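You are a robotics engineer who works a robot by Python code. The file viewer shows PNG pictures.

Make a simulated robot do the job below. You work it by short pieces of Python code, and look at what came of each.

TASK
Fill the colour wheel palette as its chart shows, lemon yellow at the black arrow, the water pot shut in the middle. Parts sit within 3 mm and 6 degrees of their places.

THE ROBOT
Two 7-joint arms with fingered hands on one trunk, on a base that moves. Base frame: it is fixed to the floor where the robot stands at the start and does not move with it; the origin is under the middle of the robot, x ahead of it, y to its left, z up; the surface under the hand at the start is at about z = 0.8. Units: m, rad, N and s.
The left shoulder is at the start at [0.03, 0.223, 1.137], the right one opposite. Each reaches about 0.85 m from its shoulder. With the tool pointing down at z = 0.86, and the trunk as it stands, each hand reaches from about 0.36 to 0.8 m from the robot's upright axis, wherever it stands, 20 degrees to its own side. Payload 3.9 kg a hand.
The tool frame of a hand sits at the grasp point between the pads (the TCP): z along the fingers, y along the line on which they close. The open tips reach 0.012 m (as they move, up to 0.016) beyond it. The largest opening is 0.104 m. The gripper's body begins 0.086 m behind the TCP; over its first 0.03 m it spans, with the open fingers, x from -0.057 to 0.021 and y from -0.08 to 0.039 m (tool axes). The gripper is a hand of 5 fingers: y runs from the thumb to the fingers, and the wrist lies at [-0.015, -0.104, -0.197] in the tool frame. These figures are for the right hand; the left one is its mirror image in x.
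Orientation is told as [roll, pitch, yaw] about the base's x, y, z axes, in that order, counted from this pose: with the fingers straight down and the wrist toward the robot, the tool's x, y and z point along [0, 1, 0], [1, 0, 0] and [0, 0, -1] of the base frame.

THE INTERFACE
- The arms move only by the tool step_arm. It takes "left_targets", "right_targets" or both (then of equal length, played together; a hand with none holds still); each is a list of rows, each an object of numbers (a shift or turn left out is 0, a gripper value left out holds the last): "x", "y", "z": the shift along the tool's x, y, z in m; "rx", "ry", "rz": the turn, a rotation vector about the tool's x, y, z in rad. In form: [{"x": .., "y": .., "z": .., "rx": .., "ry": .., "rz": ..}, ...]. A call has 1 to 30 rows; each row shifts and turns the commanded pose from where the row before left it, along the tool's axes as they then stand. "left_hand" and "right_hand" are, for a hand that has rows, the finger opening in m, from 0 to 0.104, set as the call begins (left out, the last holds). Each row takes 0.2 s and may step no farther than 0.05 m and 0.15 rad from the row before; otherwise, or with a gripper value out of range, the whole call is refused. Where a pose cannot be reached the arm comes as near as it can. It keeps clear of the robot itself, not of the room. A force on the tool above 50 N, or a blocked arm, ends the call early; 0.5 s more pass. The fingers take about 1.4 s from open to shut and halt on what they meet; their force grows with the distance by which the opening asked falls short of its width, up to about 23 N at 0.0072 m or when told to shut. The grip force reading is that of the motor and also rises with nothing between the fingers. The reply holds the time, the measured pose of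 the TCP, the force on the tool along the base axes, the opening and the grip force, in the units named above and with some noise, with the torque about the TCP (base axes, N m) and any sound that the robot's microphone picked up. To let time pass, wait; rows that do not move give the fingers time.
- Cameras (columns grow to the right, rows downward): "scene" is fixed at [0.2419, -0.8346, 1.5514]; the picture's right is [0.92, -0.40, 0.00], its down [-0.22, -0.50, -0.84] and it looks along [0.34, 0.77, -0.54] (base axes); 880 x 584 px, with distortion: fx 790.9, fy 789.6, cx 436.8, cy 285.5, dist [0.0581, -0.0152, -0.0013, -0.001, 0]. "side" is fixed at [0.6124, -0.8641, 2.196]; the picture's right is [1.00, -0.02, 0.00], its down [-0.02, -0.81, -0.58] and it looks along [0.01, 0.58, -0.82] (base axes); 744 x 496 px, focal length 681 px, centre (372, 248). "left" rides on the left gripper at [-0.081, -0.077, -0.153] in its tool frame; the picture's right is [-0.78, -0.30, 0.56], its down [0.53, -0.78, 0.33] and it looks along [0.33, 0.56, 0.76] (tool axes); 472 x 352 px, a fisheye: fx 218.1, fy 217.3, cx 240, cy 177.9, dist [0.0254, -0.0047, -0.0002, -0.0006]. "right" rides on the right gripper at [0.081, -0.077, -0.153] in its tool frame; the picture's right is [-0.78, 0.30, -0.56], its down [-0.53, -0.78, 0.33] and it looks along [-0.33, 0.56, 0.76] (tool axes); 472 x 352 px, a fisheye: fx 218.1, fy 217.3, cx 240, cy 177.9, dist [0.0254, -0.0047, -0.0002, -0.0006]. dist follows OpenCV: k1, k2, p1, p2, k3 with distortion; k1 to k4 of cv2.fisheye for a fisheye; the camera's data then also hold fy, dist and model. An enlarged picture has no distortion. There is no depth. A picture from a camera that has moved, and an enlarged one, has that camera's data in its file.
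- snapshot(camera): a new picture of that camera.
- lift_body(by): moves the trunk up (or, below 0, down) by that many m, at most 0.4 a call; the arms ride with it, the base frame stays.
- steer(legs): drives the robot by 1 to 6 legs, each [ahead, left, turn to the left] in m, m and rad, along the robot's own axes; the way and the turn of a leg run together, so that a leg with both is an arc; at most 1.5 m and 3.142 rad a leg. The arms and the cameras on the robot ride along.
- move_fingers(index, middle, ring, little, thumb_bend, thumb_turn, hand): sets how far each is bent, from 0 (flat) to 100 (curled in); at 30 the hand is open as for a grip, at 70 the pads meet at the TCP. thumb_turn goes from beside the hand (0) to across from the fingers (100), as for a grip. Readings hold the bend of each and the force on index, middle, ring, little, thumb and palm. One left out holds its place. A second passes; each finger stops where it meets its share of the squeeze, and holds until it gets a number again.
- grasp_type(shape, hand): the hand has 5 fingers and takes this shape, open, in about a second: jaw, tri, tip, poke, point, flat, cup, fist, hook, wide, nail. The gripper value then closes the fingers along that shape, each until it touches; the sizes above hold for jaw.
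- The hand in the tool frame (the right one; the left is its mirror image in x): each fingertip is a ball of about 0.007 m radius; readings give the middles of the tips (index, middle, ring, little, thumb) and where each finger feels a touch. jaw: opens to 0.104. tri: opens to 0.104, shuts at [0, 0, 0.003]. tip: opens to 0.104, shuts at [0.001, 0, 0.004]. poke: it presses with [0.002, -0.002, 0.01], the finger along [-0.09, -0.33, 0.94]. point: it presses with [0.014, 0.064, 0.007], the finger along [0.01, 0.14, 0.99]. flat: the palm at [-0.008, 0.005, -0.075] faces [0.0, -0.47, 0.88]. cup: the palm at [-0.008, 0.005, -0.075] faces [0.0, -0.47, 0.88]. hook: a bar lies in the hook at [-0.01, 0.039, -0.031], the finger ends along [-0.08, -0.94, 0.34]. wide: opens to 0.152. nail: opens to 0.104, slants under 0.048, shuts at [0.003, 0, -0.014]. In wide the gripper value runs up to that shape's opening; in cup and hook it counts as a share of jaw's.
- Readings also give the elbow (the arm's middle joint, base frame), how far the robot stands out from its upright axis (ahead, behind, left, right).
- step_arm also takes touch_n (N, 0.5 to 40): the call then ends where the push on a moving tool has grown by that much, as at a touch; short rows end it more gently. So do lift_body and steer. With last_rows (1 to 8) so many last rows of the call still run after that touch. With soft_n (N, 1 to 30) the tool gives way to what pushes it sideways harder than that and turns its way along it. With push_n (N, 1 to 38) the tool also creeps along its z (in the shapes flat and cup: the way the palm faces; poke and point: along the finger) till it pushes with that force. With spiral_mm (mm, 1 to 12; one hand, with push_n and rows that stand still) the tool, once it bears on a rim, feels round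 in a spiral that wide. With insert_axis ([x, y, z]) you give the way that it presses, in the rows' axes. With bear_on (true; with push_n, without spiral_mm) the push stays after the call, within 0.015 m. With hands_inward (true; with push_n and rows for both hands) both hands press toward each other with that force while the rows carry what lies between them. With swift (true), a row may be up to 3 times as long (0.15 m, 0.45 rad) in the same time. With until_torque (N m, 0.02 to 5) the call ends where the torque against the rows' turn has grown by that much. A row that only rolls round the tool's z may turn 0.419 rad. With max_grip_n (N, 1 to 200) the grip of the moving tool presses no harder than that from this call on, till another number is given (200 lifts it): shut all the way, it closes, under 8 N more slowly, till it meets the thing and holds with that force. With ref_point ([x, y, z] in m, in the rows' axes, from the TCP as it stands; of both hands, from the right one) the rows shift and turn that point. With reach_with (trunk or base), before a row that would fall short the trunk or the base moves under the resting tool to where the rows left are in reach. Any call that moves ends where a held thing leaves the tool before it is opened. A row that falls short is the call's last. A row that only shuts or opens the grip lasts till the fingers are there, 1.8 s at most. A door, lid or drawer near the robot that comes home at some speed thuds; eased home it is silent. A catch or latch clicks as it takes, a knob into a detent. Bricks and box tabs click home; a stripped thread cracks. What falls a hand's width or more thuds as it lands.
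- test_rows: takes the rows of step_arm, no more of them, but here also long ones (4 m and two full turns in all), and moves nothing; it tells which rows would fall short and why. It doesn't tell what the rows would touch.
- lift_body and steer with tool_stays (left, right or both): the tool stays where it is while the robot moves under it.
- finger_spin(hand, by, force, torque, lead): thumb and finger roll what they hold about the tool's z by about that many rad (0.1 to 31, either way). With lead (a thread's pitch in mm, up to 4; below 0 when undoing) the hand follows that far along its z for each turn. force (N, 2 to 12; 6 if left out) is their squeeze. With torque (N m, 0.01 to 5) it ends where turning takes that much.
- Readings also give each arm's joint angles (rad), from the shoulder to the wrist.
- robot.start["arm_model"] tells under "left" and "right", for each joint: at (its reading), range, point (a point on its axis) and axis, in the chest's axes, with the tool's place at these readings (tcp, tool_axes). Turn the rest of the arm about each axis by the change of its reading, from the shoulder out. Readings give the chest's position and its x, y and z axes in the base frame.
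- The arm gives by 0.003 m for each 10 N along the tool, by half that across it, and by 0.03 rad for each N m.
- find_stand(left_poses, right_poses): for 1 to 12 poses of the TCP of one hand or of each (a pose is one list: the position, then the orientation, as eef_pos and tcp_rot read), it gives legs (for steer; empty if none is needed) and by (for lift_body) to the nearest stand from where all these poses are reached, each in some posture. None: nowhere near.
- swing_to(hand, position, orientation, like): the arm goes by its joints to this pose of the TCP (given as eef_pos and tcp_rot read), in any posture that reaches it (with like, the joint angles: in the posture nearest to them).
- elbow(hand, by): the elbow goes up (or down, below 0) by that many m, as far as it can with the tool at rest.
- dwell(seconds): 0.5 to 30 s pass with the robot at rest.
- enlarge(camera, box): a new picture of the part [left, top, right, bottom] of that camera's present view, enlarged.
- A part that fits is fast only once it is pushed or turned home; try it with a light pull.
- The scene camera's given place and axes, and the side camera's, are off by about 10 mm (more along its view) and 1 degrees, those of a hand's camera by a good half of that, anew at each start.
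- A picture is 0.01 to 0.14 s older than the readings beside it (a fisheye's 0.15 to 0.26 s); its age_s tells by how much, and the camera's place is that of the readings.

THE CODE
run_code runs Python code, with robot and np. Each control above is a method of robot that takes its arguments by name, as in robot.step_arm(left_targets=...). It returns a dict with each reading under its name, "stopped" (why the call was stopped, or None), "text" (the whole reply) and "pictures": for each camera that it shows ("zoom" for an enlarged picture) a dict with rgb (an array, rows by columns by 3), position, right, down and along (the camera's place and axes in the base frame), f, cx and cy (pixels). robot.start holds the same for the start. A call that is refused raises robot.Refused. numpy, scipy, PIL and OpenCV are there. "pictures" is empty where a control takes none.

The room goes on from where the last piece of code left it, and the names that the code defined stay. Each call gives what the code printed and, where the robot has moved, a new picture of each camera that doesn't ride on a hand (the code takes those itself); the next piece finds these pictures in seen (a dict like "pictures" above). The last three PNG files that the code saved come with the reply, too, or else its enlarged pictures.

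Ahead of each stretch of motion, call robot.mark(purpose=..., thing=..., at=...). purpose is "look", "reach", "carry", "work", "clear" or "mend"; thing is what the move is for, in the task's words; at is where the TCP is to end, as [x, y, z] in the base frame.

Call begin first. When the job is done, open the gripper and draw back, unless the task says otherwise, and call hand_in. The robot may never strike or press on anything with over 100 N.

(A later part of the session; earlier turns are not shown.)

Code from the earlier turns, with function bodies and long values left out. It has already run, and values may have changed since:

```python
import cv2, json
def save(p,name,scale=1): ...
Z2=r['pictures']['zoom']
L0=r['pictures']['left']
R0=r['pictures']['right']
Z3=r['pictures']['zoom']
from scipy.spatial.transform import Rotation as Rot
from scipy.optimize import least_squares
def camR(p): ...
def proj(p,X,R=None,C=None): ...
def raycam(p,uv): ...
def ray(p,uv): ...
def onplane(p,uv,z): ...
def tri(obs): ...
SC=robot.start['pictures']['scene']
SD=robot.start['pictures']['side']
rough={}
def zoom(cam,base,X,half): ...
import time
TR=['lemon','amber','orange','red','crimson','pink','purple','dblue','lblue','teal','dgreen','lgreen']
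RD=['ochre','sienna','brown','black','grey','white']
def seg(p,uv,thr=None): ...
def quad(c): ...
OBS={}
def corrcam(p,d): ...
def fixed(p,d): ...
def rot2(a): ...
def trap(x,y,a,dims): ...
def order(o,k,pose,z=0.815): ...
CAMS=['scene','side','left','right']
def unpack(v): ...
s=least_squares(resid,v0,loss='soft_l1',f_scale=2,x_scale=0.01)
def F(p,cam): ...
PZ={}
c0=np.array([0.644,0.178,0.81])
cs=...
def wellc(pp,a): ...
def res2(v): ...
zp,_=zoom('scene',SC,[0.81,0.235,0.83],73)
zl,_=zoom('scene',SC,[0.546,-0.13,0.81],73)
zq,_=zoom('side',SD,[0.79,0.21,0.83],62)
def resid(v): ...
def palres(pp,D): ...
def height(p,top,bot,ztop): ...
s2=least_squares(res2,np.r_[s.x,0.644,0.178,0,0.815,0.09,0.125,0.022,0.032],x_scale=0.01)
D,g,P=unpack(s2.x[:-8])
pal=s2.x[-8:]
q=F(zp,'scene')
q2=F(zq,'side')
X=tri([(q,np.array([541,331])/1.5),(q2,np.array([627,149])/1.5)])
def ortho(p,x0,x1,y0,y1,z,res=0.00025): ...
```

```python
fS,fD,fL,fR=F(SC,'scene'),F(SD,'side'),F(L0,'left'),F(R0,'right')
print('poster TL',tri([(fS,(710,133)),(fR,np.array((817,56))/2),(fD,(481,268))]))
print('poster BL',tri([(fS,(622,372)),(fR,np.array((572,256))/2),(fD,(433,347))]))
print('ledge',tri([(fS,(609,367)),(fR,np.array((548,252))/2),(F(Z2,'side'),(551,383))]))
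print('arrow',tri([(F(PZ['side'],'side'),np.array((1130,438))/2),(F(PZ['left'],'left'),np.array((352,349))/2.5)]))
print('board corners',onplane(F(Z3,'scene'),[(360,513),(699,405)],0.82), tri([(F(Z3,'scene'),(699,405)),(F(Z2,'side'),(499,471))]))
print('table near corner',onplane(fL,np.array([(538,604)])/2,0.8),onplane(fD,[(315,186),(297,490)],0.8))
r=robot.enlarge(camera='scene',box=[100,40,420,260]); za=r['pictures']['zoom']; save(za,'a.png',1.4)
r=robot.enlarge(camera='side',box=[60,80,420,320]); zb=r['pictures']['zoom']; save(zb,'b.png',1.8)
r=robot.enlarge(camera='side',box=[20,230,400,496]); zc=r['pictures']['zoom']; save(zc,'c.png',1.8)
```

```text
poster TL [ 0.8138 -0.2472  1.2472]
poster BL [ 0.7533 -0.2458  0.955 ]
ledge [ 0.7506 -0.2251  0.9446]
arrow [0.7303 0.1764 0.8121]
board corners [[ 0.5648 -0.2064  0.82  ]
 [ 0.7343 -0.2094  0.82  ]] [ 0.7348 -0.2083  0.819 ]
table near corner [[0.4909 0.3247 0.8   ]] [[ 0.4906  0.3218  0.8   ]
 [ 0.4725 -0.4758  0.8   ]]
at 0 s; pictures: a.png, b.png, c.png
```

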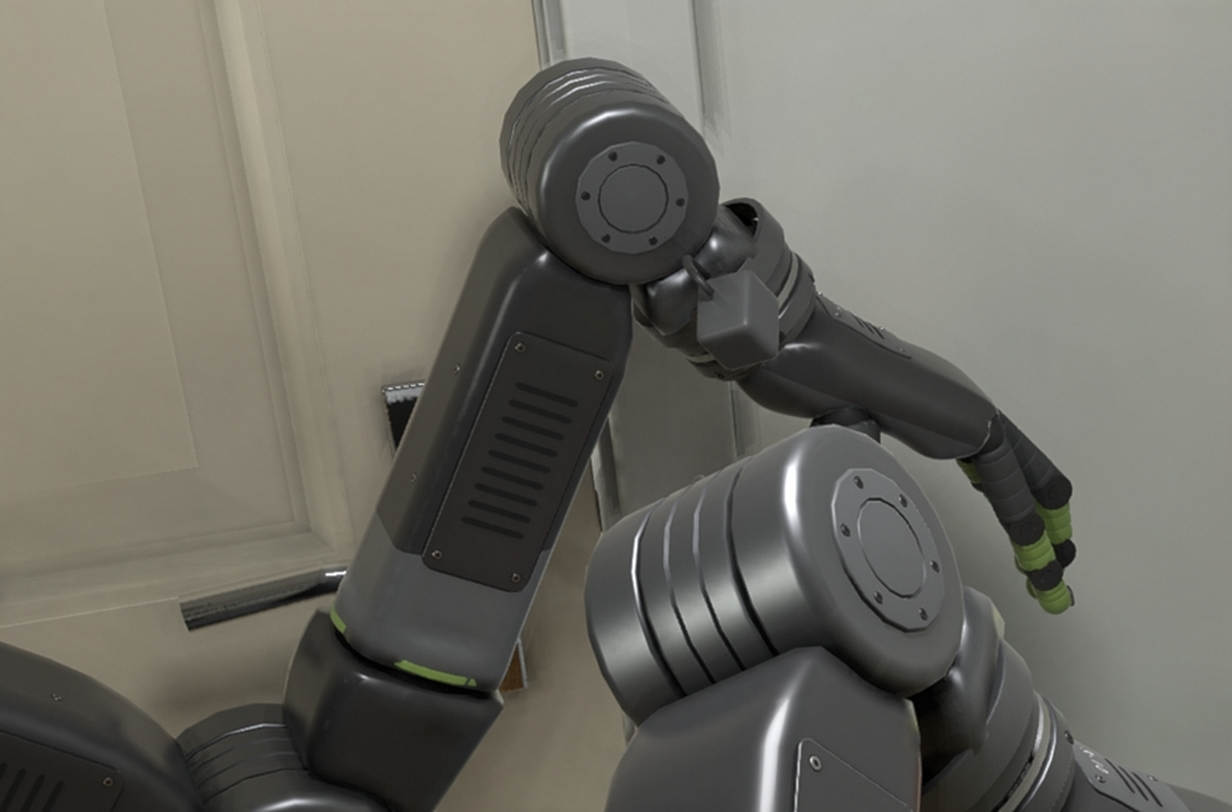

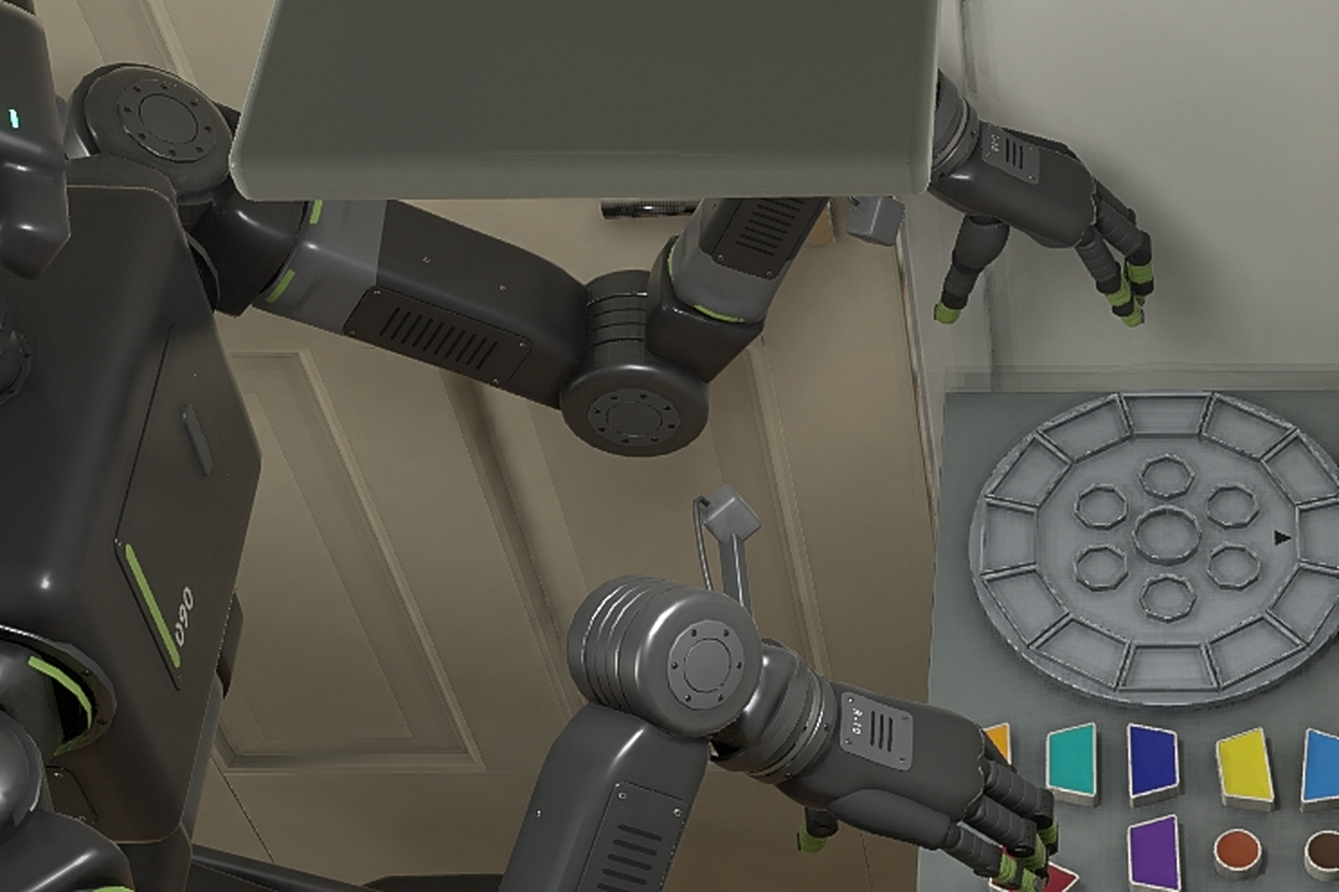

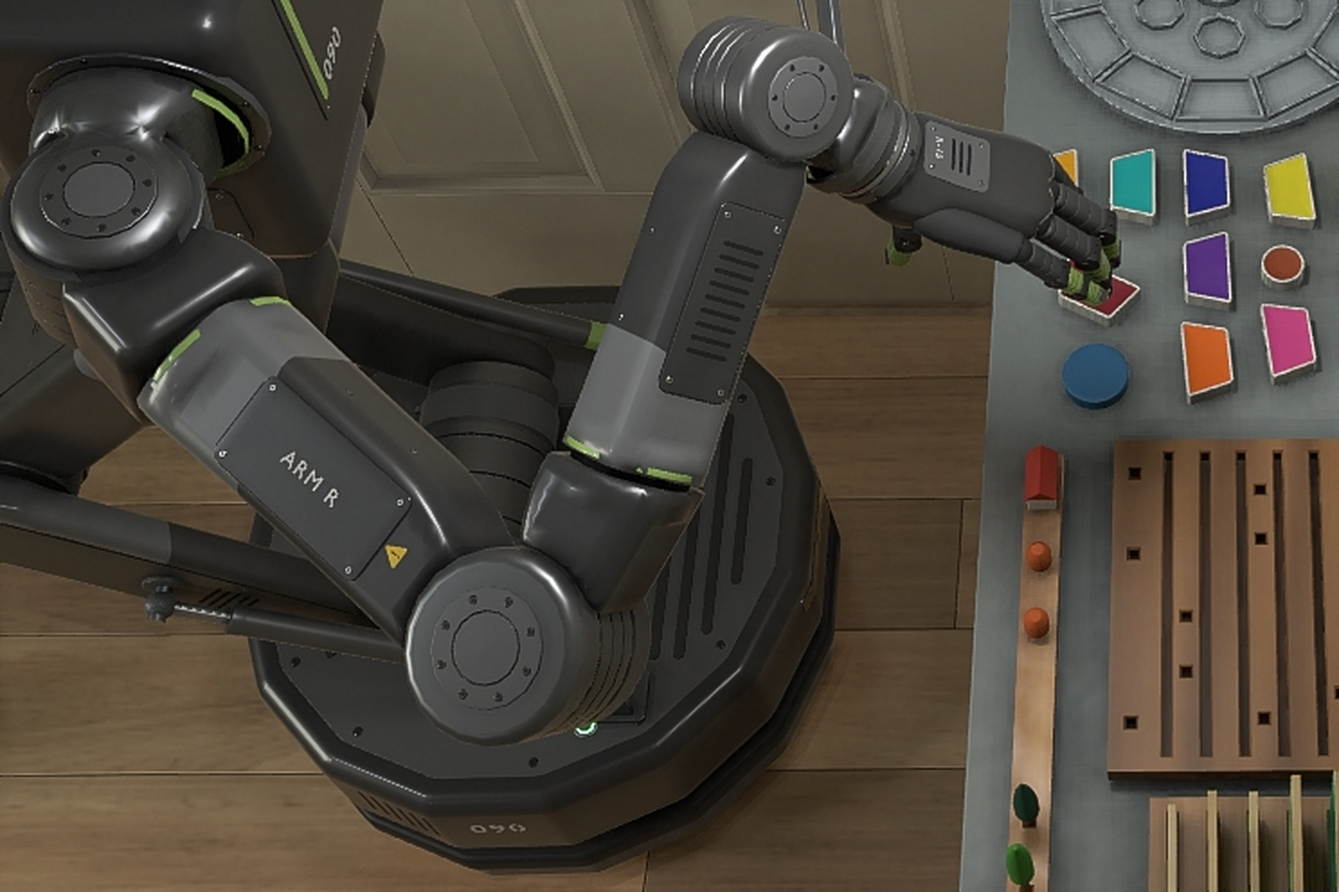

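```python
def vline(obs):
    A=[];b=[]
    for p,uv in obs:
        d=ray(p,uv)[0]; n=np.array([-d[1],d[0]]); n/=np.linalg.norm(n); A.append(n); b.append(n@np.array(p['position'])[:2])
    return np.linalg.lstsq(np.array(A),np.array(b),rcond=None)[0]
print('corner',vline([(F(zp,'scene'),np.array([612,150])/1.5),(F(zq,'side'),np.array([768,30])/1.5)]))
print('handle end',tri([(F(za,'scene'),np.array([185,615])/1.4),(F(zb,'side'),np.array([603,210])/1.8)]))
print('frame edge',vline([(F(za,'scene'),np.array([697,60])/1.4),(F(zb,'side'),np.array([991,350])/1.8)]))
print('frame inner',vline([(F(za,'scene'),np.array([598,490])/1.4),(F(zb,'side'),np.array([903,300])/1.8)]))
d=ray(fD,(552,63))[0]; C=fD['position']; print('mount',C+d*(0.862-C[0])/d[0])
zm=(C+d*(0.862-C[0])/d[0])[2]; print('plate',onplane(fD,[(125,131),(312,131),(157,10),(316,10)],zm-0.05))
print('base front',onplane(F(zc,'side'),np.array([(838,560),(480,858),(250,650)])/1.8,0.15))
AM=robot.start['arm_model']
R0T=np.array([[0,1,0],[1,0,0],[0,0,-1.]]).T
def rpy2R(rpy): return Rot.from_euler('xyz',rpy).as_matrix()@R0T
def R2rpy(R): return Rot.from_matrix(R@R0T.T).as_euler('xyz')
def rod(a,t):
    K=np.array([[0,-a[2],a[1]],[a[2],0,-a[0]],[-a[1],a[0],0]]); return np.eye(3)+np.sin(t)*K+(1-np.cos(t))*K@K
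MM={h:dict(at=np.array(AM[h]['at']),rg=np.array(AM[h]['range']),pt=np.array(AM[h]['point']),ax=np.array(AM[h]['axis'])/np.linalg.norm(AM[h]['axis'],axis=1,keepdims=True),tcp=np.array(AM[h]['tcp']),R=np.array(AM[h]['tool_axes']).T) for h in('left','right')}
def fk(h,q,chest):
    m=MM[h]; R=chest[1].copy(); t=chest[0].copy(); Ps=[];As=[]
    for i in range(7):
        Ps.append(R@m['pt'][i]+t); As.append(R@m['ax'][i])
        Ri=rod(m['ax'][i],q[i]-m['at'][i]); t=t+R@(m['pt'][i]-Ri@m['pt'][i]); R=R@Ri
    return R@m['tcp']+t,R@m['R'],np.array(Ps),np.array(As)
def chest_of(r): return (np.array(r['chest position'],float),np.array(r['chest axes'],float).T)
st=robot.start
for h in('left','right'):
    p_,R_,Ps,As=fk(h,st[h+'_joint angles'],chest_of(st)); print(h,p_,st[h+'_eef_pos'],R2rpy(R_)); print(Ps)
    print(np.linalg.norm(Ps[1]-Ps[3]),np.linalg.norm(Ps[5]-Ps[3]))
print(robot.find_stand(left_poses=[[0.818,0.268,0.83,0,0,0.5]])['text'])
print(robot.find_stand(right_poses=[[0.818,0.268,0.83,0,0,0.3],[0.79,-0.183,0.81,0,0,0],[0.523,0,0.81,0,0,0]])['text'])
```

```text
corner [0.8678 0.3342]
handle end [0.2846 0.2984 1.0178]
frame edge [0.5226 0.3387]
frame inner [0.4632 0.348 ]
mount [ 0.862  -0.1884  1.6298]
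plate [[ 0.3193 -0.2418  1.5798]
 [ 0.5567 -0.2489  1.5798]
 [ 0.3212  0.0067  1.5798]
 [ 0.5564 -0.0008  1.5798]]
base front [[ 0.2754  0.0001  0.15  ]
 [-0.0212 -0.2701  0.15  ]
 [-0.2654 -0.0738  0.15  ]]
left [0.5581 0.2232 0.9991] [0.5606, 0.2236, 0.9981] [-0.0006 -0.0006 -0.0012]
[[0.0288 0.153  1.1366]
 [0.0288 0.2225 1.1366]
 [0.1038 0.2262 1.0731]
 [0.2915 0.2352 0.9402]
 [0.3553 0.2368 1.0156]
 [0.4536 0.2385 1.1963]
 [0.4867 0.2384 1.1524]]
0.3281884489421115 0.30306517443331943
right [ 0.4976 -0.1809  1.0309] [0.4989, -0.1802, 1.0295] [-0.0005 -0.001   0.0005]
[[ 0.0288 -0.1541  1.1366]
 [ 0.0288 -0.2236  1.1366]
 [ 0.098  -0.2915  1.1204]
 [ 0.273  -0.4381  1.0911]
 [ 0.3239 -0.3659  1.1353]
 [ 0.393  -0.1959  1.2281]
 [ 0.426  -0.1959  1.1843]]
0.32820365599682977 0.30306431148690544
legs: [[0.15, 0.0, 0.0]]
by: -0.1
legs: [[0.15, 0.075, 0.0], [0.0, 0.0, 1.047]]
by: 0.1
at 0 s; pictures: scene, side
```

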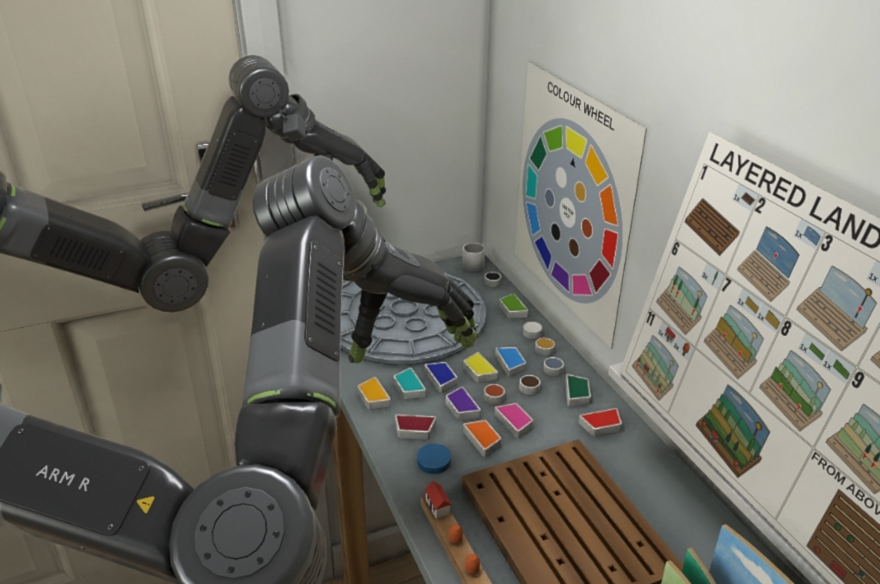

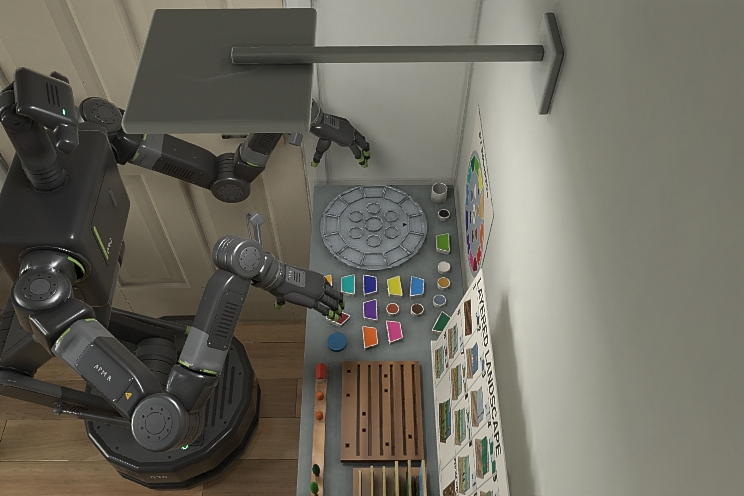

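```python
def rodv(a,t):
    t=np.atleast_1d(t); K=np.array([[0,-a[2],a[1]],[a[2],0,-a[0]],[-a[1],a[0],0]]); return np.eye(3)+np.sin(t)[:,None,None]*K+(1-np.cos(t))[:,None,None]*(K@K)
def ang1(w,u,v):
    up=u-np.outer(u@w,w); vp=v-np.outer(v@w,w); return np.arctan2(np.cross(up,vp)@w,(up*vp).sum(1))
def dec3(w1,w2,w3,R,sg):
    n=len(R); v=R@w3; u=np.tile(w3,(n,1)); c=w1@w2
    al=(c*(u@w2)-v@w1)/(c*c-1); be=(c*(v@w1)-u@w2)/(c*c-1); x=np.cross(w1,w2)
    g2=(1-al**2-be**2-2*al*be*c)/(x@x); z=np.outer(al,w1)+np.outer(be,w2)+np.outer(sg*np.sqrt(np.maximum(g2,0)),x)
    t2=ang1(w2,u,z); t1=ang1(w1,z,v); R3=np.swapaxes(rodv(w1,t1)@rodv(w2,t2),1,2)@R
    p=np.cross(w3,w2); p/=np.linalg.norm(p); t3=ang1(w3,np.tile(p,(n,1)),R3@p); return np.c_[t1,t2,t3]
PH=np.radians(np.arange(-180,180,5.))
def ikall(h,pos,R,chest,PH=PH):
    m=MM[h]; pc=chest[1].T@(pos-chest[0]); Rc=chest[1].T@R; Rd=Rc@m['R'].T
    S,E,W=m['pt'][1],m['pt'][3],m['pt'][5]; Wt=pc+Rd@(W-m['tcp']); d=np.linalg.norm(Wt-S)
    t=np.linspace(0.27,m['rg'][3,1],300)-m['at'][3]; Ws=rodv(m['ax'][3],t)@(W-E)+E; ds=np.linalg.norm(Ws-S,axis=1)
    if d>ds.max() or d<ds.min(): return None
    t4=np.interp(-d,-ds,t); R4=rod(m['ax'][3],t4); W0=R4@(W-E)+E
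    a0=(W0-S)/np.linalg.norm(W0-S); e0=(E-S)-a0*((E-S)@a0); e0/=np.linalg.norm(e0); B0=np.array([a0,e0,np.cross(a0,e0)]).T
    a1=(Wt-S)/d; dn=np.array([0,0,-1.])-a1*(-a1[2]); dn/=np.linalg.norm(dn); ou=np.cross(a1,dn)*(1 if h=='left' else -1)
    e1=np.outer(np.cos(PH),dn)+np.outer(np.sin(PH),ou); B1=np.stack([np.tile(a1,(len(PH),1)),e1,np.cross(a1,e1)],2); Rs=B1@B0.T
    Rw=np.swapaxes(Rs@R4,1,2)@Rd; out=[]
    El=(Rs@(E-S)+S)@chest[1].T+chest[0]
    for s1 in(1,-1):
        qa=dec3(*m['ax'][:3],Rs,s1)
        for s2 in(1,-1):
            qb=dec3(*m['ax'][4:],Rw,s2); q=np.c_[qa,np.full(len(PH),t4),qb]+m['at']
            mid=m['rg'].mean(1); q=(q-mid+np.pi)%(2*np.pi)-np.pi+mid
            mg=np.minimum(q-m['rg'][:,0],m['rg'][:,1]-q).min(1); k=mg>0
            out.append(np.c_[q,PH,mg,El][k])
    out=np.vstack(out); return out if len(out) else None
def envd(X):
    X=np.atleast_2d(X); x,y,z=X.T
    d=[0.8625+0.02*y-x, 0.334+0.023*(0.868-x)-y]
    d.append(np.linalg.norm(X-np.c_[np.clip(x,0.28,0.41),np.full(len(x),0.298),np.full(len(x),1.018)],axis=1)-0.012)
    def box(lo,hi): return np.linalg.norm(np.maximum(np.maximum(np.array(lo)-X,X-np.array(hi)),0),axis=1)
    d.append(np.linalg.norm(np.maximum(np.c_[0.75+np.maximum(z-0.95,0)*0.207-x,y+0.243,np.maximum(0.935-z,z-1.25)],0),axis=1))
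    d.append(box([0.748,-1,0.93],[0.9,-0.223,0.96]))
    return np.min(d,0)
def tabd(X):
    X=np.atleast_2d(X)
    def box(lo,hi): return np.linalg.norm(np.maximum(np.maximum(np.array(lo)-X,X-np.array(hi)),0),axis=1)
    return np.min([box([0.475,-1,0.7],[0.9,0.33,0.83]),box([0.48,-1,0.7],[0.9,-0.2,0.86]),box([0.48,-1,0.7],[0.9,-0.4,0.95])],0)
def handsph(h,w=0.04):
    s=1 if h=='right' else -1; t=w/2+0.007
    L=[(0.006,t,0.004,.009),(-0.011,t,0.004,.009),(0.006,t+.006,-0.025,.011),(-0.011,t+.006,-0.025,.011),(0.01,0.018,-0.07,.014),(-0.012,0.018,-0.07,.014),(-0.03,0.022,-0.065,.014),(-0.046,0.018,-0.065,.012),
       (-0.028,0.03,-0.035,.011),(-0.045,0.03,-0.04,.011),(0,-t,0.003,.009),(0,-t-0.008,-0.025,.012),(0,-0.04,-0.07,.016),(-0.015,-0.02,-0.1,.04),(-0.015,-0.065,-0.145,.042),(0.081,-0.077,-0.16,.025),(-0.015,-0.104,-0.197,.06)]
    L=np.array(L); L[:,0]*=s; return L
def handclear(h,pos,R,w=0.04):
    L=handsph(h,w); return (envd(L[:,:3]@R.T+pos)-L[:,3]).min()
def mkchest(bx,by,hd,dz=0):
    Rz=Rot.from_euler('z',hd).as_matrix(); c=chest_of(st); return (Rz@(c[0]-[-0.0025+0.0025,0,0])+[bx,by,dz],Rz@c[1])
def armclear(h,sol,pos,R,chest):
    S=chest[1]@MM[h]['pt'][1]+chest[0]; W=pos+R@np.array([-0.015*(1 if h=='right' else -1),-0.104,-0.197]); E=sol[:,9:12]; c=np.full(len(E),9.)
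    for A,ts in((S,(0,.3,.6)),(W,(.25,.5,.75))):
        for t in ts:
            X=E+(A-E)*t; rad=0.06 if t==0 else 0.047
            c=np.minimum(c,np.minimum(envd(X),tabd(X))-rad)
            if A is W or t<0.5:
                Y=(X-chest[0])@chest[1]; c=np.minimum(c,np.linalg.norm(np.maximum(np.maximum(np.array([-0.13,-0.14,-0.35])-Y,Y-np.array([0.12,0.14,0.1])),0),axis=1)-rad)
    return c
def feas(h,pos,yaw,chest,R=None):
    R=rpy2R([0,0,np.radians(yaw)]) if R is None else R; pos=np.array(pos,float)
    hc=handclear(h,pos,R); sol=ikall(h,pos,R,chest)
    if sol is None: return hc,None
    k=(armclear(h,sol,pos,R,chest)>0.01)&(sol[:,8]>0.06)
    return hc,(sol[k] if k.any() else None)
sol=ikall('right',*fk('right',st['right_joint angles'],chest_of(st))[:2],chest_of(st)); i=np.abs(sol[:,:7]-st['right_joint angles']).max(1).argmin(); print(sol[i],st['right_joint angles'])
WA={k:-30*i for i,k in enumerate(TR)}; WA.update({k:-30-60*i for i,k in enumerate(RD)})
def well(k):
    a=pal[2]+np.radians(WA.get(k,0)); r=0.1078 if k in TR else (0.052 if k in RD else 0); return np.array([pal[0]+r*np.cos(a),pal[1]+r*np.sin(a),a])
wrap=lambda a:(a+180)%360-180
def options(k,chest):
    o=[]; w=well(k)
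    for h in('right','left'):
        for off in(0,180,90,-90):
            y0=wrap(np.degrees(P[k][2])+off); y1=wrap(np.degrees(w[2])+off); wd=0.04 if off in(0,180) else 0.058
            h0,s0=feas(h,[*P[k][:2],0.814],y0,chest); h1,s1=feas(h,[*w[:2],0.825],y1,chest)
            if s0 is not None and s1 is not None and min(h0,h1)>-0.02: o.append(f"{h[0].upper()}{'L' if wd>0.05 else ''}({y0:.0f}>{y1:.0f} c{1000*min(h0,h1):.0f})")
    return o
for b in[(0.15,0,0),(0.2,-0.08,0),(0.25,-0.08,0),(0.2,-0.05,0.3)]:
    print(b); ch=mkchest(*b)
    for k in TR: print('  ',k,*options(k,ch))
d=ray(fD,[(45,70),(78,130)]); print('head',[C+x*(0-C[1])/x[1] for x in d])
```

```text
[ 1.3754  0.7448 -0.9227  1.9929 -2.1693  1.7578 -2.1689  1.1345  0.2493  0.2749 -0.434   1.0825] [1.41, 0.763, -0.969, 1.993, -2.147, 1.73, -2.15]
(0.15, 0, 0)
   lemon L(5>-1 c70) LL(95>89 c8) LL(-85>-91 c-3)
   amber RL(92>59 c63) L(2>-31 c69) LL(92>59 c72)
   orange RL(-86>29 c108) L(4>119 c34) LL(-86>29 c99)
   red
   crimson R(-119>59 c163) RL(151>-31 c89) RL(-29>149 c118) L(-119>59 c187) LL(151>-31 c84) LL(-29>149 c133)
   pink R(6>29 c71) RL(96>119 c-5) LL(-84>-61 c55)
   purple R(-179>-1 c34) RL(-89>89 c118) LL(-89>89 c118)
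   dblue RL(90>59 c63)
   lblue
   teal L(-0>89 c10)
   dgreen
   lgreen L(-4>29 c4)
(0.2, -0.08, 0)
   lemon L(5>-1 c70) LL(95>89 c8) LL(-85>-91 c-3)
   amber RL(92>59 c63) L(2>-31 c69) L(-178>149 c-14) LL(92>59 c72) LL(-88>-121 c3)
   orange R(4>119 c43) RL(-86>29 c108) L(-176>-61 c31) L(4>119 c34) LL(-86>29 c99) LL(94>-151 c10)
   red LL(-9>179 c20)
   crimson R(-119>59 c163) RL(151>-31 c89) RL(-29>149 c118) L(-119>59 c187) LL(151>-31 c84) LL(-29>149 c133)
   pink R(6>29 c71) RL(96>119 c-5) L(6>29 c94) LL(-84>-61 c55) LL(96>119 c5)
   purple RL(-89>89 c118) LL(91>-91 c-2)
   dblue L(0>-31 c-17)
   lblue LL(83>29 c3)
   teal L(-0>89 c10)
   dgreen
   lgreen L(-4>29 c4)
(0.25, -0.08, 0)
   lemon L(5>-1 c70) LL(95>89 c8) LL(-85>-91 c-3)
   amber RL(92>59 c63) L(-178>149 c-14) LL(92>59 c72) LL(-88>-121 c3)
   orange R(4>119 c43) RL(-86>29 c108) L(4>119 c34) LL(-86>29 c99) LL(94>-151 c10)
   red LL(-9>179 c20)
   crimson R(-119>59 c163) RL(-29>149 c118) L(-119>59 c187) LL(151>-31 c84) LL(-29>149 c133)
   pink R(6>29 c71) RL(96>119 c-5) LL(-84>-61 c55) LL(96>119 c5)
   purple RL(-89>89 c118) LL(91>-91 c-2)
   dblue L(0>-31 c-17)
   lblue LL(83>29 c3)
   teal
   dgreen
   lgreen
(0.2, -0.05, 0.3)
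   lemon R(5>-1 c55) RL(95>89 c39) L(5>-1 c70) LL(-85>-91 c-3)
   amber R(2>-31 c81) RL(92>59 c63) L(2>-31 c69) LL(92>59 c72)
   orange R(-176>-61 c16) R(4>119 c43) RL(-86>29 c108) L(4>119 c34) LL(-86>29 c99)
   red RL(-9>179 c-8)
   crimson R(61>-121 c97) R(-119>59 c163) RL(151>-31 c89) RL(-29>149 c118) L(-119>59 c187) LL(-29>149 c133)
   pink R(-174>-151 c1) R(6>29 c71) RL(-84>-61 c45) RL(96>119 c-5) L(6>29 c94) LL(-84>-61 c55)
   purple R(1>179 c86) R(-179>-1 c34) RL(-89>89 c118) LL(-89>89 c118)
   dblue R(-180>149 c43) RL(90>59 c63)
   lblue RL(83>29 c12)
   teal R(-0>89 c9) L(-0>89 c10)
   dgreen
   lgreen R(-4>29 c4) L(-4>29 c4)
head [array([ 0.1178, -0.    ,  1.4781]), array([0.1225, 0.    , 1.3445])]
at 0 s; pictures: none, as the robot has not moved
```

```python
def plane_view(p,pos,R,xoff,lim=(-0.16,0.1,-0.24,0.03),res=0.0003):
    ys=np.arange(lim[0],lim[1],res); zs=np.arange(lim[2],lim[3],res); YY,ZZ=np.meshgrid(ys,zs)
    X=np.c_[np.full(YY.size,xoff),YY.ravel(),ZZ.ravel()]@R.T+pos; uv=proj(p,X)-0.5
    im=cv2.remap(p['rgb'],uv[:,0].reshape(YY.shape).astype(np.float32),uv[:,1].reshape(YY.shape).astype(np.float32),cv2.INTER_CUBIC)
    im=np.clip((im/255.)**0.6*255,0,255).astype(np.uint8)
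    for y in np.arange(np.ceil(lim[0]/0.02)*0.02,lim[1],0.02):
        u=int((y-lim[0])/res); cv2.line(im,(u,0),(u,im.shape[0]),(255,80,80) if abs(y)<1e-6 else (80,160,255),1); cv2.putText(im,'%d'%round(y*1000),(u+2,12),0,0.4,(255,0,0),1)
    for z in np.arange(np.ceil(lim[2]/0.02)*0.02,lim[3],0.02):
        v=int((z-lim[2])/res); cv2.line(im,(0,v),(im.shape[1],v),(255,80,80) if abs(z)<1e-6 else (80,160,255),1); cv2.putText(im,'%d'%round(z*1000),(2,v-2),0,0.4,(255,0,0),1)
    return im
pl=np.array(st['left_eef_pos']); pr=np.array(st['right_eef_pos'])
z1,_=zoom('scene',SC,pl+[-0.01,0,0.06],90); z2,_=zoom('scene',SC,pr+[-0.01,0,0.06],140)
save(plane_view(F(z1,'scene'),pl,R0T,-0.006,(-0.1,0.1,-0.16,0.03),0.00022),'a.png')
save(plane_view(F(z2,'scene'),pr,R0T,-0.011,(-0.1,0.1,-0.16,0.03),0.00022),'b.png')
z3,_=zoom('side',SD,pl+[-0.01,0,0.06],62)
save(plane_view(F(z3,'side'),pl,R0T,-0.006,(-0.1,0.1,-0.16,0.03),0.00022),'c.png')
```

```text
at 0 s; pictures: a.png, b.png, c.png
```

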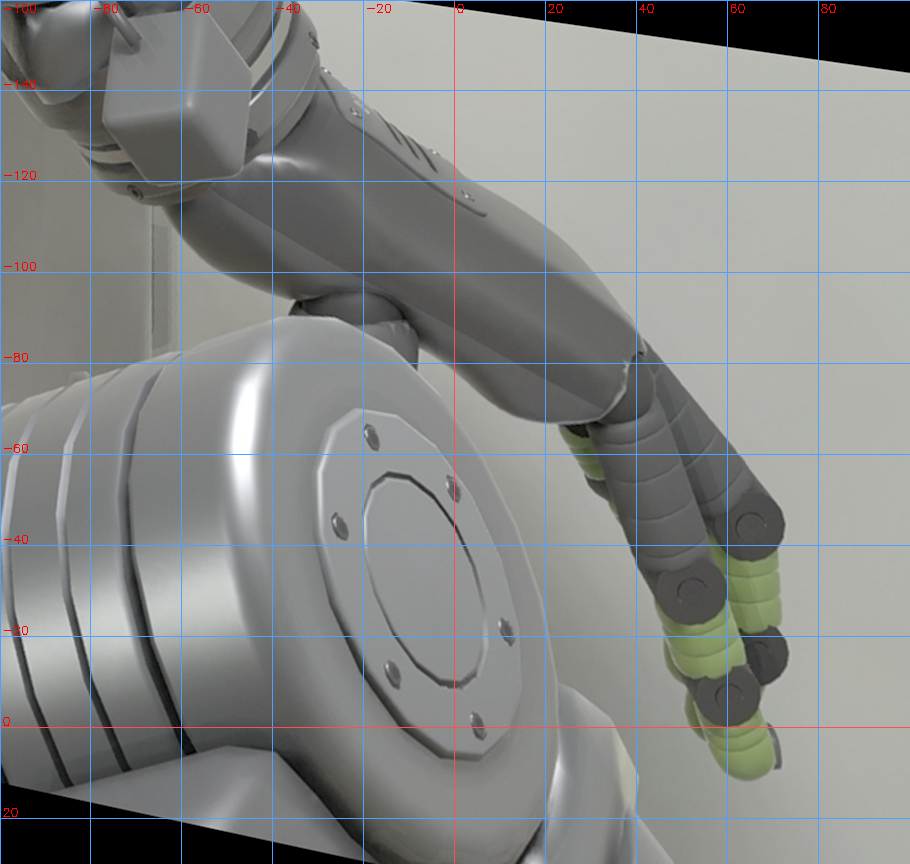

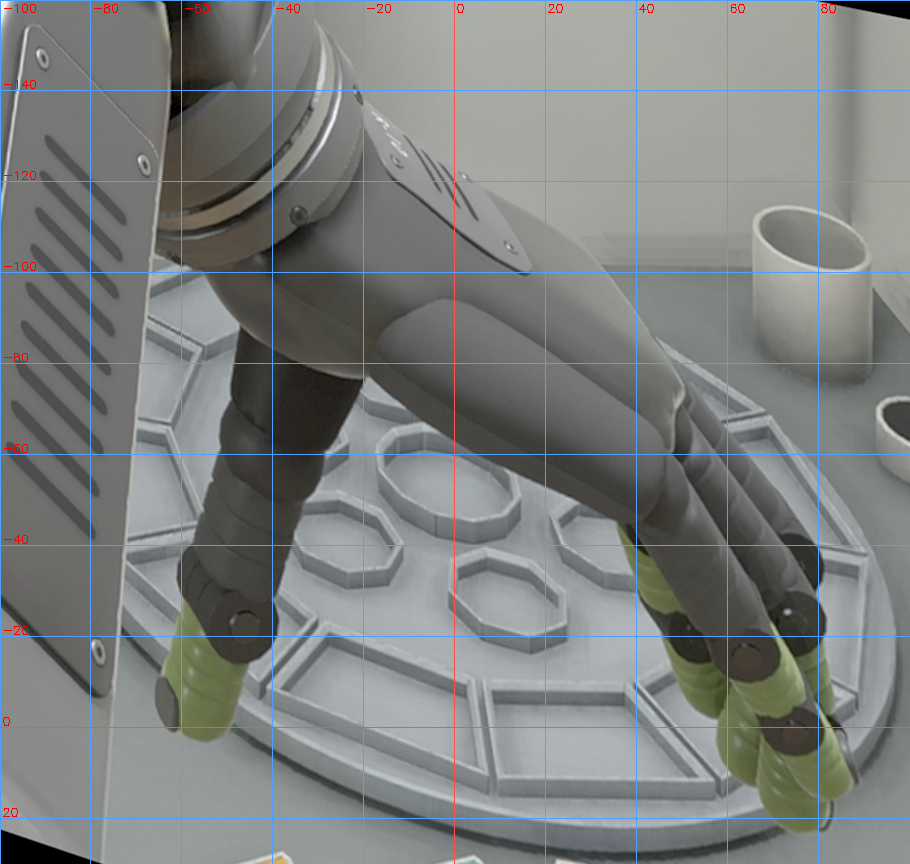

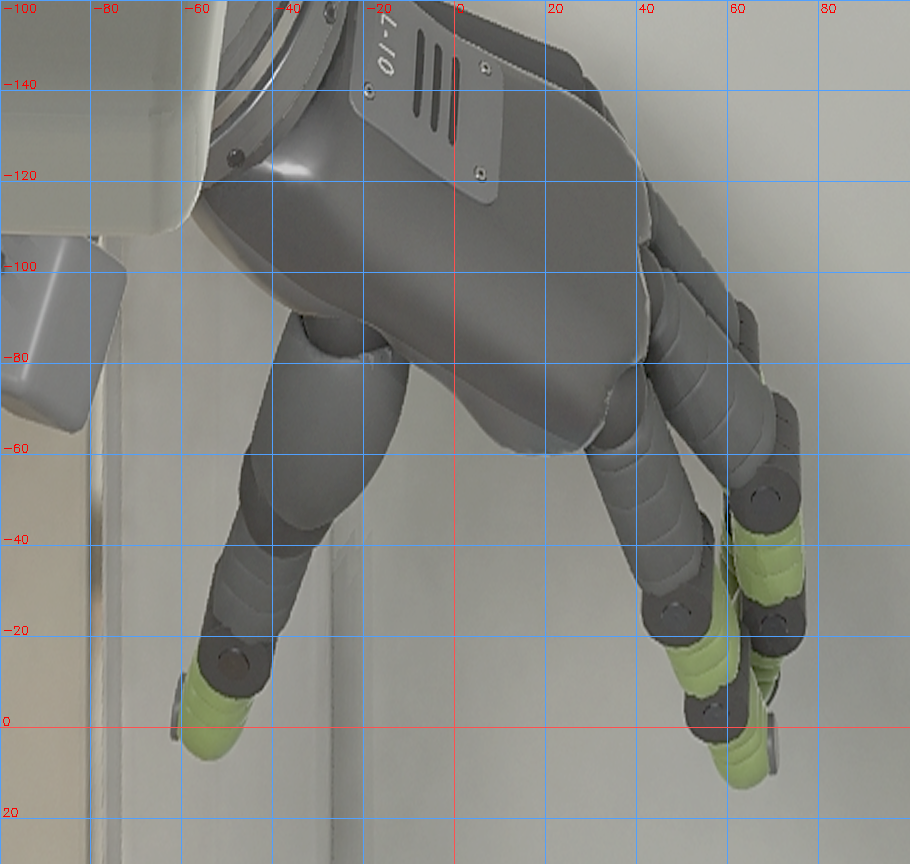

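```python
def handsph(h,w=0.04):
    s=1 if h=='right' else -1; t=w/2+0.007; e=(w-0.03)/2
    L=[(0.003,t,0.004,.009),(0.005,0.03+.8*e,-0.01,.008),(0.008,0.037+.5*e,-0.03,.009),(0.011,0.03,-0.075,.012),
       (-0.011,0.03,-0.078,.012),(-0.011,0.03,-0.03,.011),(-0.03,0.028,-0.078,.012),(-0.029,0.028,-0.033,.011),(-0.047,0.022,-0.08,.012),(-0.047,0.025,-0.04,.011),
       (0,-t,0.003,.009),(0,-t-0.008,-0.02,.01),(0,-0.033,-0.06,.016),(0.0,-0.005,-0.1,.024),(-0.036,-0.005,-0.1,.022),(-0.015,-0.05,-0.125,.04),(-0.015,-0.075,-0.155,.04),(0.083,-0.082,-0.16,.022),(-0.015,-0.104,-0.197,.06)]
    L=np.array(L); L[:,0]*=s; return L
def Rt(yaw,tilt=0,lean=0):
    # tilt: hand leans to its index side about the pinch axis; lean: hand leans back toward the thumb side
    return rpy2R([0,0,np.radians(yaw)])@Rot.from_euler('y',-np.radians(tilt)).as_matrix()@Rot.from_euler('x',-np.radians(lean)).as_matrix()
print(Rt(0,20)@[0,0,-1],Rt(0,0,20)@[0,0,-1])
def sols(pos,R,chest,h='right'):
    pos=np.array(pos,float); sol=ikall(h,pos,R,chest)
    if sol is None: return None
    c=armclear(h,sol,pos,R,chest); k=(c>0.01)&(sol[:,8]>0.05)
    return np.c_[sol,c][k] if k.any() else None
def pathscore(a,b,chest,n=7):
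    # a,b: (x,y,z,yaw,tilt); best over postures of the least joint margin
    prev=None
    for t in np.linspace(0,1,n):
        v=np.array(a)*(1-t)+np.array(b)*t; v[2]+=0.04*(0<t<1); S=sols(v[:3],Rt(v[3],v[4]),chest)
        if S is None: return 0,None
        m=S[:,8].copy()
        if prev is not None:
            ok=np.abs(S[:,None,:7]-prev[0][None,:,:7]).max(2)<1.1; m=np.minimum(m,np.where(ok,prev[1][None,:],0).max(1))
        prev=(S,m)
        if m.max()<=0: return 0,None
    i=prev[1].argmax(); return prev[1][i],prev[0][i]
def job(k,off,tilt,sh=0,y1=None):
    w=well(k); y0=wrap(np.degrees(P[k][2])+off); d=wrap(np.degrees(w[2]-P[k][2]))+sh
    return (*P[k][:2],0.812,y0,tilt),(*w[:2],0.824,y0+d,tilt)
J={'lemon':job('lemon',0,0),'amber':job('amber',0,0),'orange':job('orange',180,0),'orangeL':job('orange',90,0),'pink':job('pink',180,0),'teal':job('teal',0,0),'lgreen':job('lgreen',0,0),
'lblueL':job('lblue',-90,0),'dblueL':job('dblue',-90,0),'dblue':((*P['dblue'][:2],.812,180.5,0),(*well('dblue')[:2],.824,148.8,0)),
'purple':job('purple',0,0),'purpleL':job('purple',-90,0),'crimA':job('crimson',180,0,360 if wrap(np.degrees(well('crimson')[2]-P['crimson'][2]))<0 else 0),'crimB':job('crimson',0,0,-360),'crimL':job('crimson',-90,0),
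'redL':job('red',-90,15,360),'pot':((0.818,0.268,0.833,60,25),(*pal[:2],0.844,60,25)),'black':((*P['black'][:2],0.812,90,30),(*well('black')[:2],0.824,60,30)),
'dgrL':((*P['dgreen'][:2],0.812,61,15),(0.68,-0.05,0.812,0,15)),'dgr2':((0.68,-0.05,0.812,90,0),(*well('dgreen')[:2],0.824,58.8,0))}
for k,(a,b) in J.items():
    wd=0.058 if k.endswith('L') else 0.04
    print(k,np.round(a,3),np.round(b,3),round(handclear('right',np.array(a[:3]),Rt(*a[3:]),wd),3),round(handclear('right',np.array(b[:3]),Rt(*b[3:]),wd),3))
t0=time.time()
print(list(J))
for hd in(0.2,0.45,0.7,0.95):
  for bx in(0.08,0.14,0.2):
    for by in(-0.08,0.0):
        ch=mkchest(bx,by,hd); sc=[pathscore(a,b,ch)[0] for a,b in J.values()]
        print(hd,bx,by,' '.join('%2d'%round(10*x) if x>0 else ' -' for x in sc))
print(time.time()-t0)
```

```text
[0.     0.342  0.9397] [-0.342   0.      0.9397]
lemon [ 0.689 -0.008  0.812  4.764  0.   ] [ 0.752  0.176  0.824 -1.176  0.   ] 0.126 0.056
amber [0.523 0.001 0.812 1.745 0.   ] [  0.737   0.122   0.824 -31.176   0.   ] 0.19 0.08
orange [ 0.628 -0.142  0.812  3.713  0.   ] [  0.697   0.083   0.824 118.824   0.   ] 0.096 0.043
orangeL [  0.628  -0.142   0.812 -86.287   0.   ] [ 0.697  0.083  0.824 28.824  0.   ] 0.115 0.111
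pink [ 0.684 -0.128  0.812  5.632  0.   ] [ 0.55   0.126  0.824 28.824  0.   ] 0.061 0.112
teal [ 0.578 -0.     0.812 -0.434  0.   ] [ 0.647  0.286  0.824 88.824  0.   ] 0.202 0.005
lgreen [ 0.816  0.117  0.812 -3.725  0.   ] [ 0.739  0.23   0.824 28.824  0.   ] -0.0 0.055
lblueL [ 0.743 -0.011  0.812 82.955  0.   ] [ 0.593  0.272  0.824 28.824  0.   ] 0.055 0.015
dblueL [ 0.631 -0.002  0.812 90.478  0.   ] [ 0.552  0.234  0.824 58.824  0.   ] 0.103 0.057
dblue [  0.631  -0.002   0.812 180.5     0.   ] [  0.552   0.234   0.824 148.8     0.   ] 0.068 0.043
purple [ 0.63  -0.072  0.812  0.911  0.   ] [  0.537   0.18    0.824 178.824   0.   ] 0.135 0.086
purpleL [  0.63   -0.072   0.812 -89.089   0.   ] [ 0.537  0.18   0.824 88.824  0.   ] 0.129 0.109
crimA [   0.551   -0.087    0.812 -118.546    0.   ] [ 0.589  0.086  0.824 58.824  0.   ] 0.167 0.208
crimB [ 0.551 -0.087  0.812 61.454  0.   ] [   0.589    0.086    0.824 -121.176    0.   ] 0.181 0.097
crimL [  0.551  -0.087   0.812 -28.546   0.   ] [  0.589   0.086   0.824 148.824   0.   ] 0.2 0.118
redL [ 0.79  -0.183  0.812 -8.978 15.   ] [  0.642   0.07    0.824 178.824  15.   ] 0.012 0.058
pot [ 0.818  0.268  0.833 60.    25.   ] [ 0.645  0.178  0.844 60.    25.   ] 0.004 0.103
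black [ 0.826  0.207  0.812 90.    30.   ] [ 0.6    0.205  0.824 60.    30.   ] 0.009 0.075
dgrL [ 0.797 -0.112  0.812 61.    15.   ] [ 0.68  -0.05   0.812  0.    15.   ] 0.008 0.129
dgr2 [ 0.68  -0.05   0.812 90.     0.   ] [ 0.7    0.27   0.824 58.8    0.   ] 0.04 0.021
['lemon', 'amber', 'orange', 'orangeL', 'pink', 'teal', 'lgreen', 'lblueL', 'dblueL', 'dblue', 'purple', 'purpleL', 'crimA', 'crimB', 'crimL', 'redL', 'pot', 'black', 'dgrL', 'dgr2']
0.2 0.08 -0.08  -  -  -  4  5  -  -  -  2  -  -  3  3  -  -  -  -  -  6  -
0.2 0.08 0.0  -  1  -  4  7  -  -  3  5  -  -  3  3  -  4  -  -  -  7  -
0.2 0.14 -0.08  -  -  -  3  5  -  -  -  3  -  -  1  4  -  4  -  -  -  6  -
0.2 0.14 0.0  3  3  4  4  5  2  3  3  5  2  2  1  4  2  2  4  -  -  6  3
0.2 0.2 -0.08  1  1  3  4  4  -  1  -  2  -  -  3  3  -  2  4  -  -  5  -
0.2 0.2 0.0  4  1  2  3  3  3  4  3  5  3  2  4  3  -  -  6  1  4  5  4
0.45 0.08 -0.08  -  3  3  4  6  -  -  3  6  -  -  1  3  -  3  -  -  -  6  -
0.45 0.08 0.0  6  2  4  3  4  4  6  6  8  4  4  1  3  2  2  4  -  3  6  6
0.45 0.14 -0.08  4  3  3  3  4  3  4  3  6  3  3  3  4  1  2  5  -  4  5  4
0.45 0.14 0.0  5  1  2  3  3  2  7  6  5  5  2  3  2  -  -  6  4  7  5  7
0.45 0.2 -0.08  5  2  1  3  2  3  5  3  5  4  2  4  3  -  1  4  1  4  4  4
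0.45 0.2 0.0  3  -  -  3  1  1  7  5  3  6  -  2  1  -  -  4  5  5  3  6
0.7 0.08 -0.08  7  2  3  3  4  4  8  7  7  5  3  2  3  1  1  5  -  5  5  7
0.7 0.08 0.0  5  1  3  2  2  2  8  7  5  5  2  2  2  -  -  5  7  6  5  8
0.7 0.14 -0.08  5  1  1  3  2  2  7  7  5  6  2  3  3  -  -  5  6  6  4  7
0.7 0.14 0.0  3  -  1  2  1  1  7  5  3  5  -  1  -  -  -  4  5  5  3  6
0.7 0.2 -0.08  3  1  -  3  -  1  7  5  3  6  -  2  1  -  -  2  6  5  2  5
0.7 0.2 0.0  2  -  -  1  -  -  6  3  2  6  -  -  -  -  -  2  4  4  1  4
0.95 0.08 -0.08  5  1  2  3  2  2  8  7  5  5  2  2  2  -  -  5  7  6  4  7
0.95 0.08 0.0  4  -  2  3  1  1  8  5  3  5  1  1  -  -  -  5  4  4  3  7
0.95 0.14 -0.08  3  -  -  3  -  1  7  5  3  6  -  1  1  -  -  3  5  5  2  5
0.95 0.14 0.0  2  -  -  1  -  -  7  3  2  5  -  -  -  -  -  3  3  3  1  5
0.95 0.2 -0.08  1  -  -  1  -  -  6  3  1  5  -  -  -  -  -  1  4  4  1  3
0.95 0.2 0.0  -  -  -  -  -  -  5  2  -  5  -  -  -  -  -  1  2  2  -  2
34.496535301208496
at 0 s; pictures: none, as the robot has not moved
```

```python
keys=['lemon','amber','orange','pink','teal','lgreen','lblueL','dblue','dblueL','purple','purpleL','crimA','redL','pot','black','dgrL','dgr2']
print(keys)
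for dz in(0,0.06,0.11):
  for b in[(0.14,-0.01,0.45),(0.14,-0.04,0.5),(0.13,-0.06,0.6),(0.17,-0.04,0.45),(0.11,-0.04,0.6)]:
        ch=mkchest(*b,dz); sc=[pathscore(*J[k],ch)[0] for k in keys]
        print(dz,b,' '.join('%2d'%round(10*x) if x>0 else ' -' for x in sc))
def relrow(p0,Ra,p1,Rb):
    d=Ra.T@(np.array(p1)-p0); rv=Rot.from_matrix(Ra.T@Rb).as_rotvec()
    return dict(zip(('x','y','z','rx','ry','rz'),[float(x) for x in np.r_[d,rv]]))
def trial(way,b,p0=None,Ra=None,h='right'):
    Rz=Rot.from_euler('z',b[2]).as_matrix(); rows=[]
    p0=np.array(st[h+'_eef_pos']) if p0 is None else p0; Ra=rpy2R(st[h+'_tcp_rot']) if Ra is None else Ra
    for v in way:
        p1=Rz.T@(np.array(v[:3])-[b[0],b[1],0]); Rb=Rz.T@Rt(*v[3:]); rows.append(relrow(p0,Ra,p1,Rb)); p0,Ra=p1,Rb
    return robot.test_rows(**{h+'_targets':rows})
def wayof(k):
    a,b=map(np.array,J[k]); up=np.array([0,0,.05,0,0]); return [a+up,a,a+up,(a+b)/2+up,b+up,b,b+up]
r=trial(wayof('lemon'),(0.14,-0.04,0.5)); print(r)
```

```text
['lemon', 'amber', 'orange', 'pink', 'teal', 'lgreen', 'lblueL', 'dblue', 'dblueL', 'purple', 'purpleL', 'crimA', 'redL', 'pot', 'black', 'dgrL', 'dgr2']
0 (0.14, -0.01, 0.45)  6  1  2  3  3  7  6  5  6  2  3  3  6  4  6  5  6
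0 (0.14, -0.04, 0.5)  6  2  2  3  3  6  5  5  6  2  3  3  6  3  6  5  6
0 (0.13, -0.06, 0.6)  6  2  2  3  3  7  6  5  6  2  3  3  6  4  6  5  7
0 (0.17, -0.04, 0.45)  5  1  1  2  3  6  4  5  5  2  3  3  5  3  5  5  6
0 (0.11, -0.04, 0.6)  6  2  2  3  3  8  7  5  6  3  3  3  6  4  7  5  8
0.06 (0.14, -0.01, 0.45)  6  2  3  3  4  6  5  5  6  3  3  3  6  -  6  6  6
0.06 (0.14, -0.04, 0.5)  6  3  3  4  4  6  5  5  6  3  3  3  6  -  6  5  6
0.06 (0.13, -0.06, 0.6)  7  3  3  3  4  7  6  6  6  3  3  3  6  -  7  5  7
0.06 (0.17, -0.04, 0.45)  6  3  2  3  4  6  4  5  6  3  4  3  6  2  6  5  5
0.06 (0.11, -0.04, 0.6)  7  3  3  4  4  7  6  5  7  3  4  3  6  -  6  6  7
0.11 (0.14, -0.01, 0.45)  6  4  4  4  5  6  5  5  7  4  2  2  6  -  5  6  5
0.11 (0.14, -0.04, 0.5)  6  4  4  5  5  5  5  4  7  4  3  2  6  -  4  6  5
0.11 (0.13, -0.06, 0.6)  6  4  4  4  5  6  5  5  7  4  3  2  6  -  4  6  6
0.11 (0.17, -0.04, 0.45)  5  4  3  4  4  5  4  4  6  4  2  2  7  -  5  5  5
0.11 (0.11, -0.04, 0.6)  7  4  4  5  5  7  6  6  7  4  2  2  6  -  3  6  6
{'stopped': None, 'text': 'every row is in reach\nright fingertips at the last pose, as now bent (base frame): [[0.695, -0.128, 0.873], [0.687, -0.143, 0.872], [0.679, -0.158, 0.876], [0.67, -0.17, 0.895], [0.59, -0.075, 0.873]]', 'every row is in reach': '', 'right fingertips at the last pose, as now bent (base frame)': [[0.695, -0.128, 0.873], [0.687, -0.143, 0.872], [0.679, -0.158, 0.876], [0.67, -0.17, 0.895], [0.59, -0.075, 0.873]], 'pictures': {}}
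at 0 s; pictures: scene, side
```

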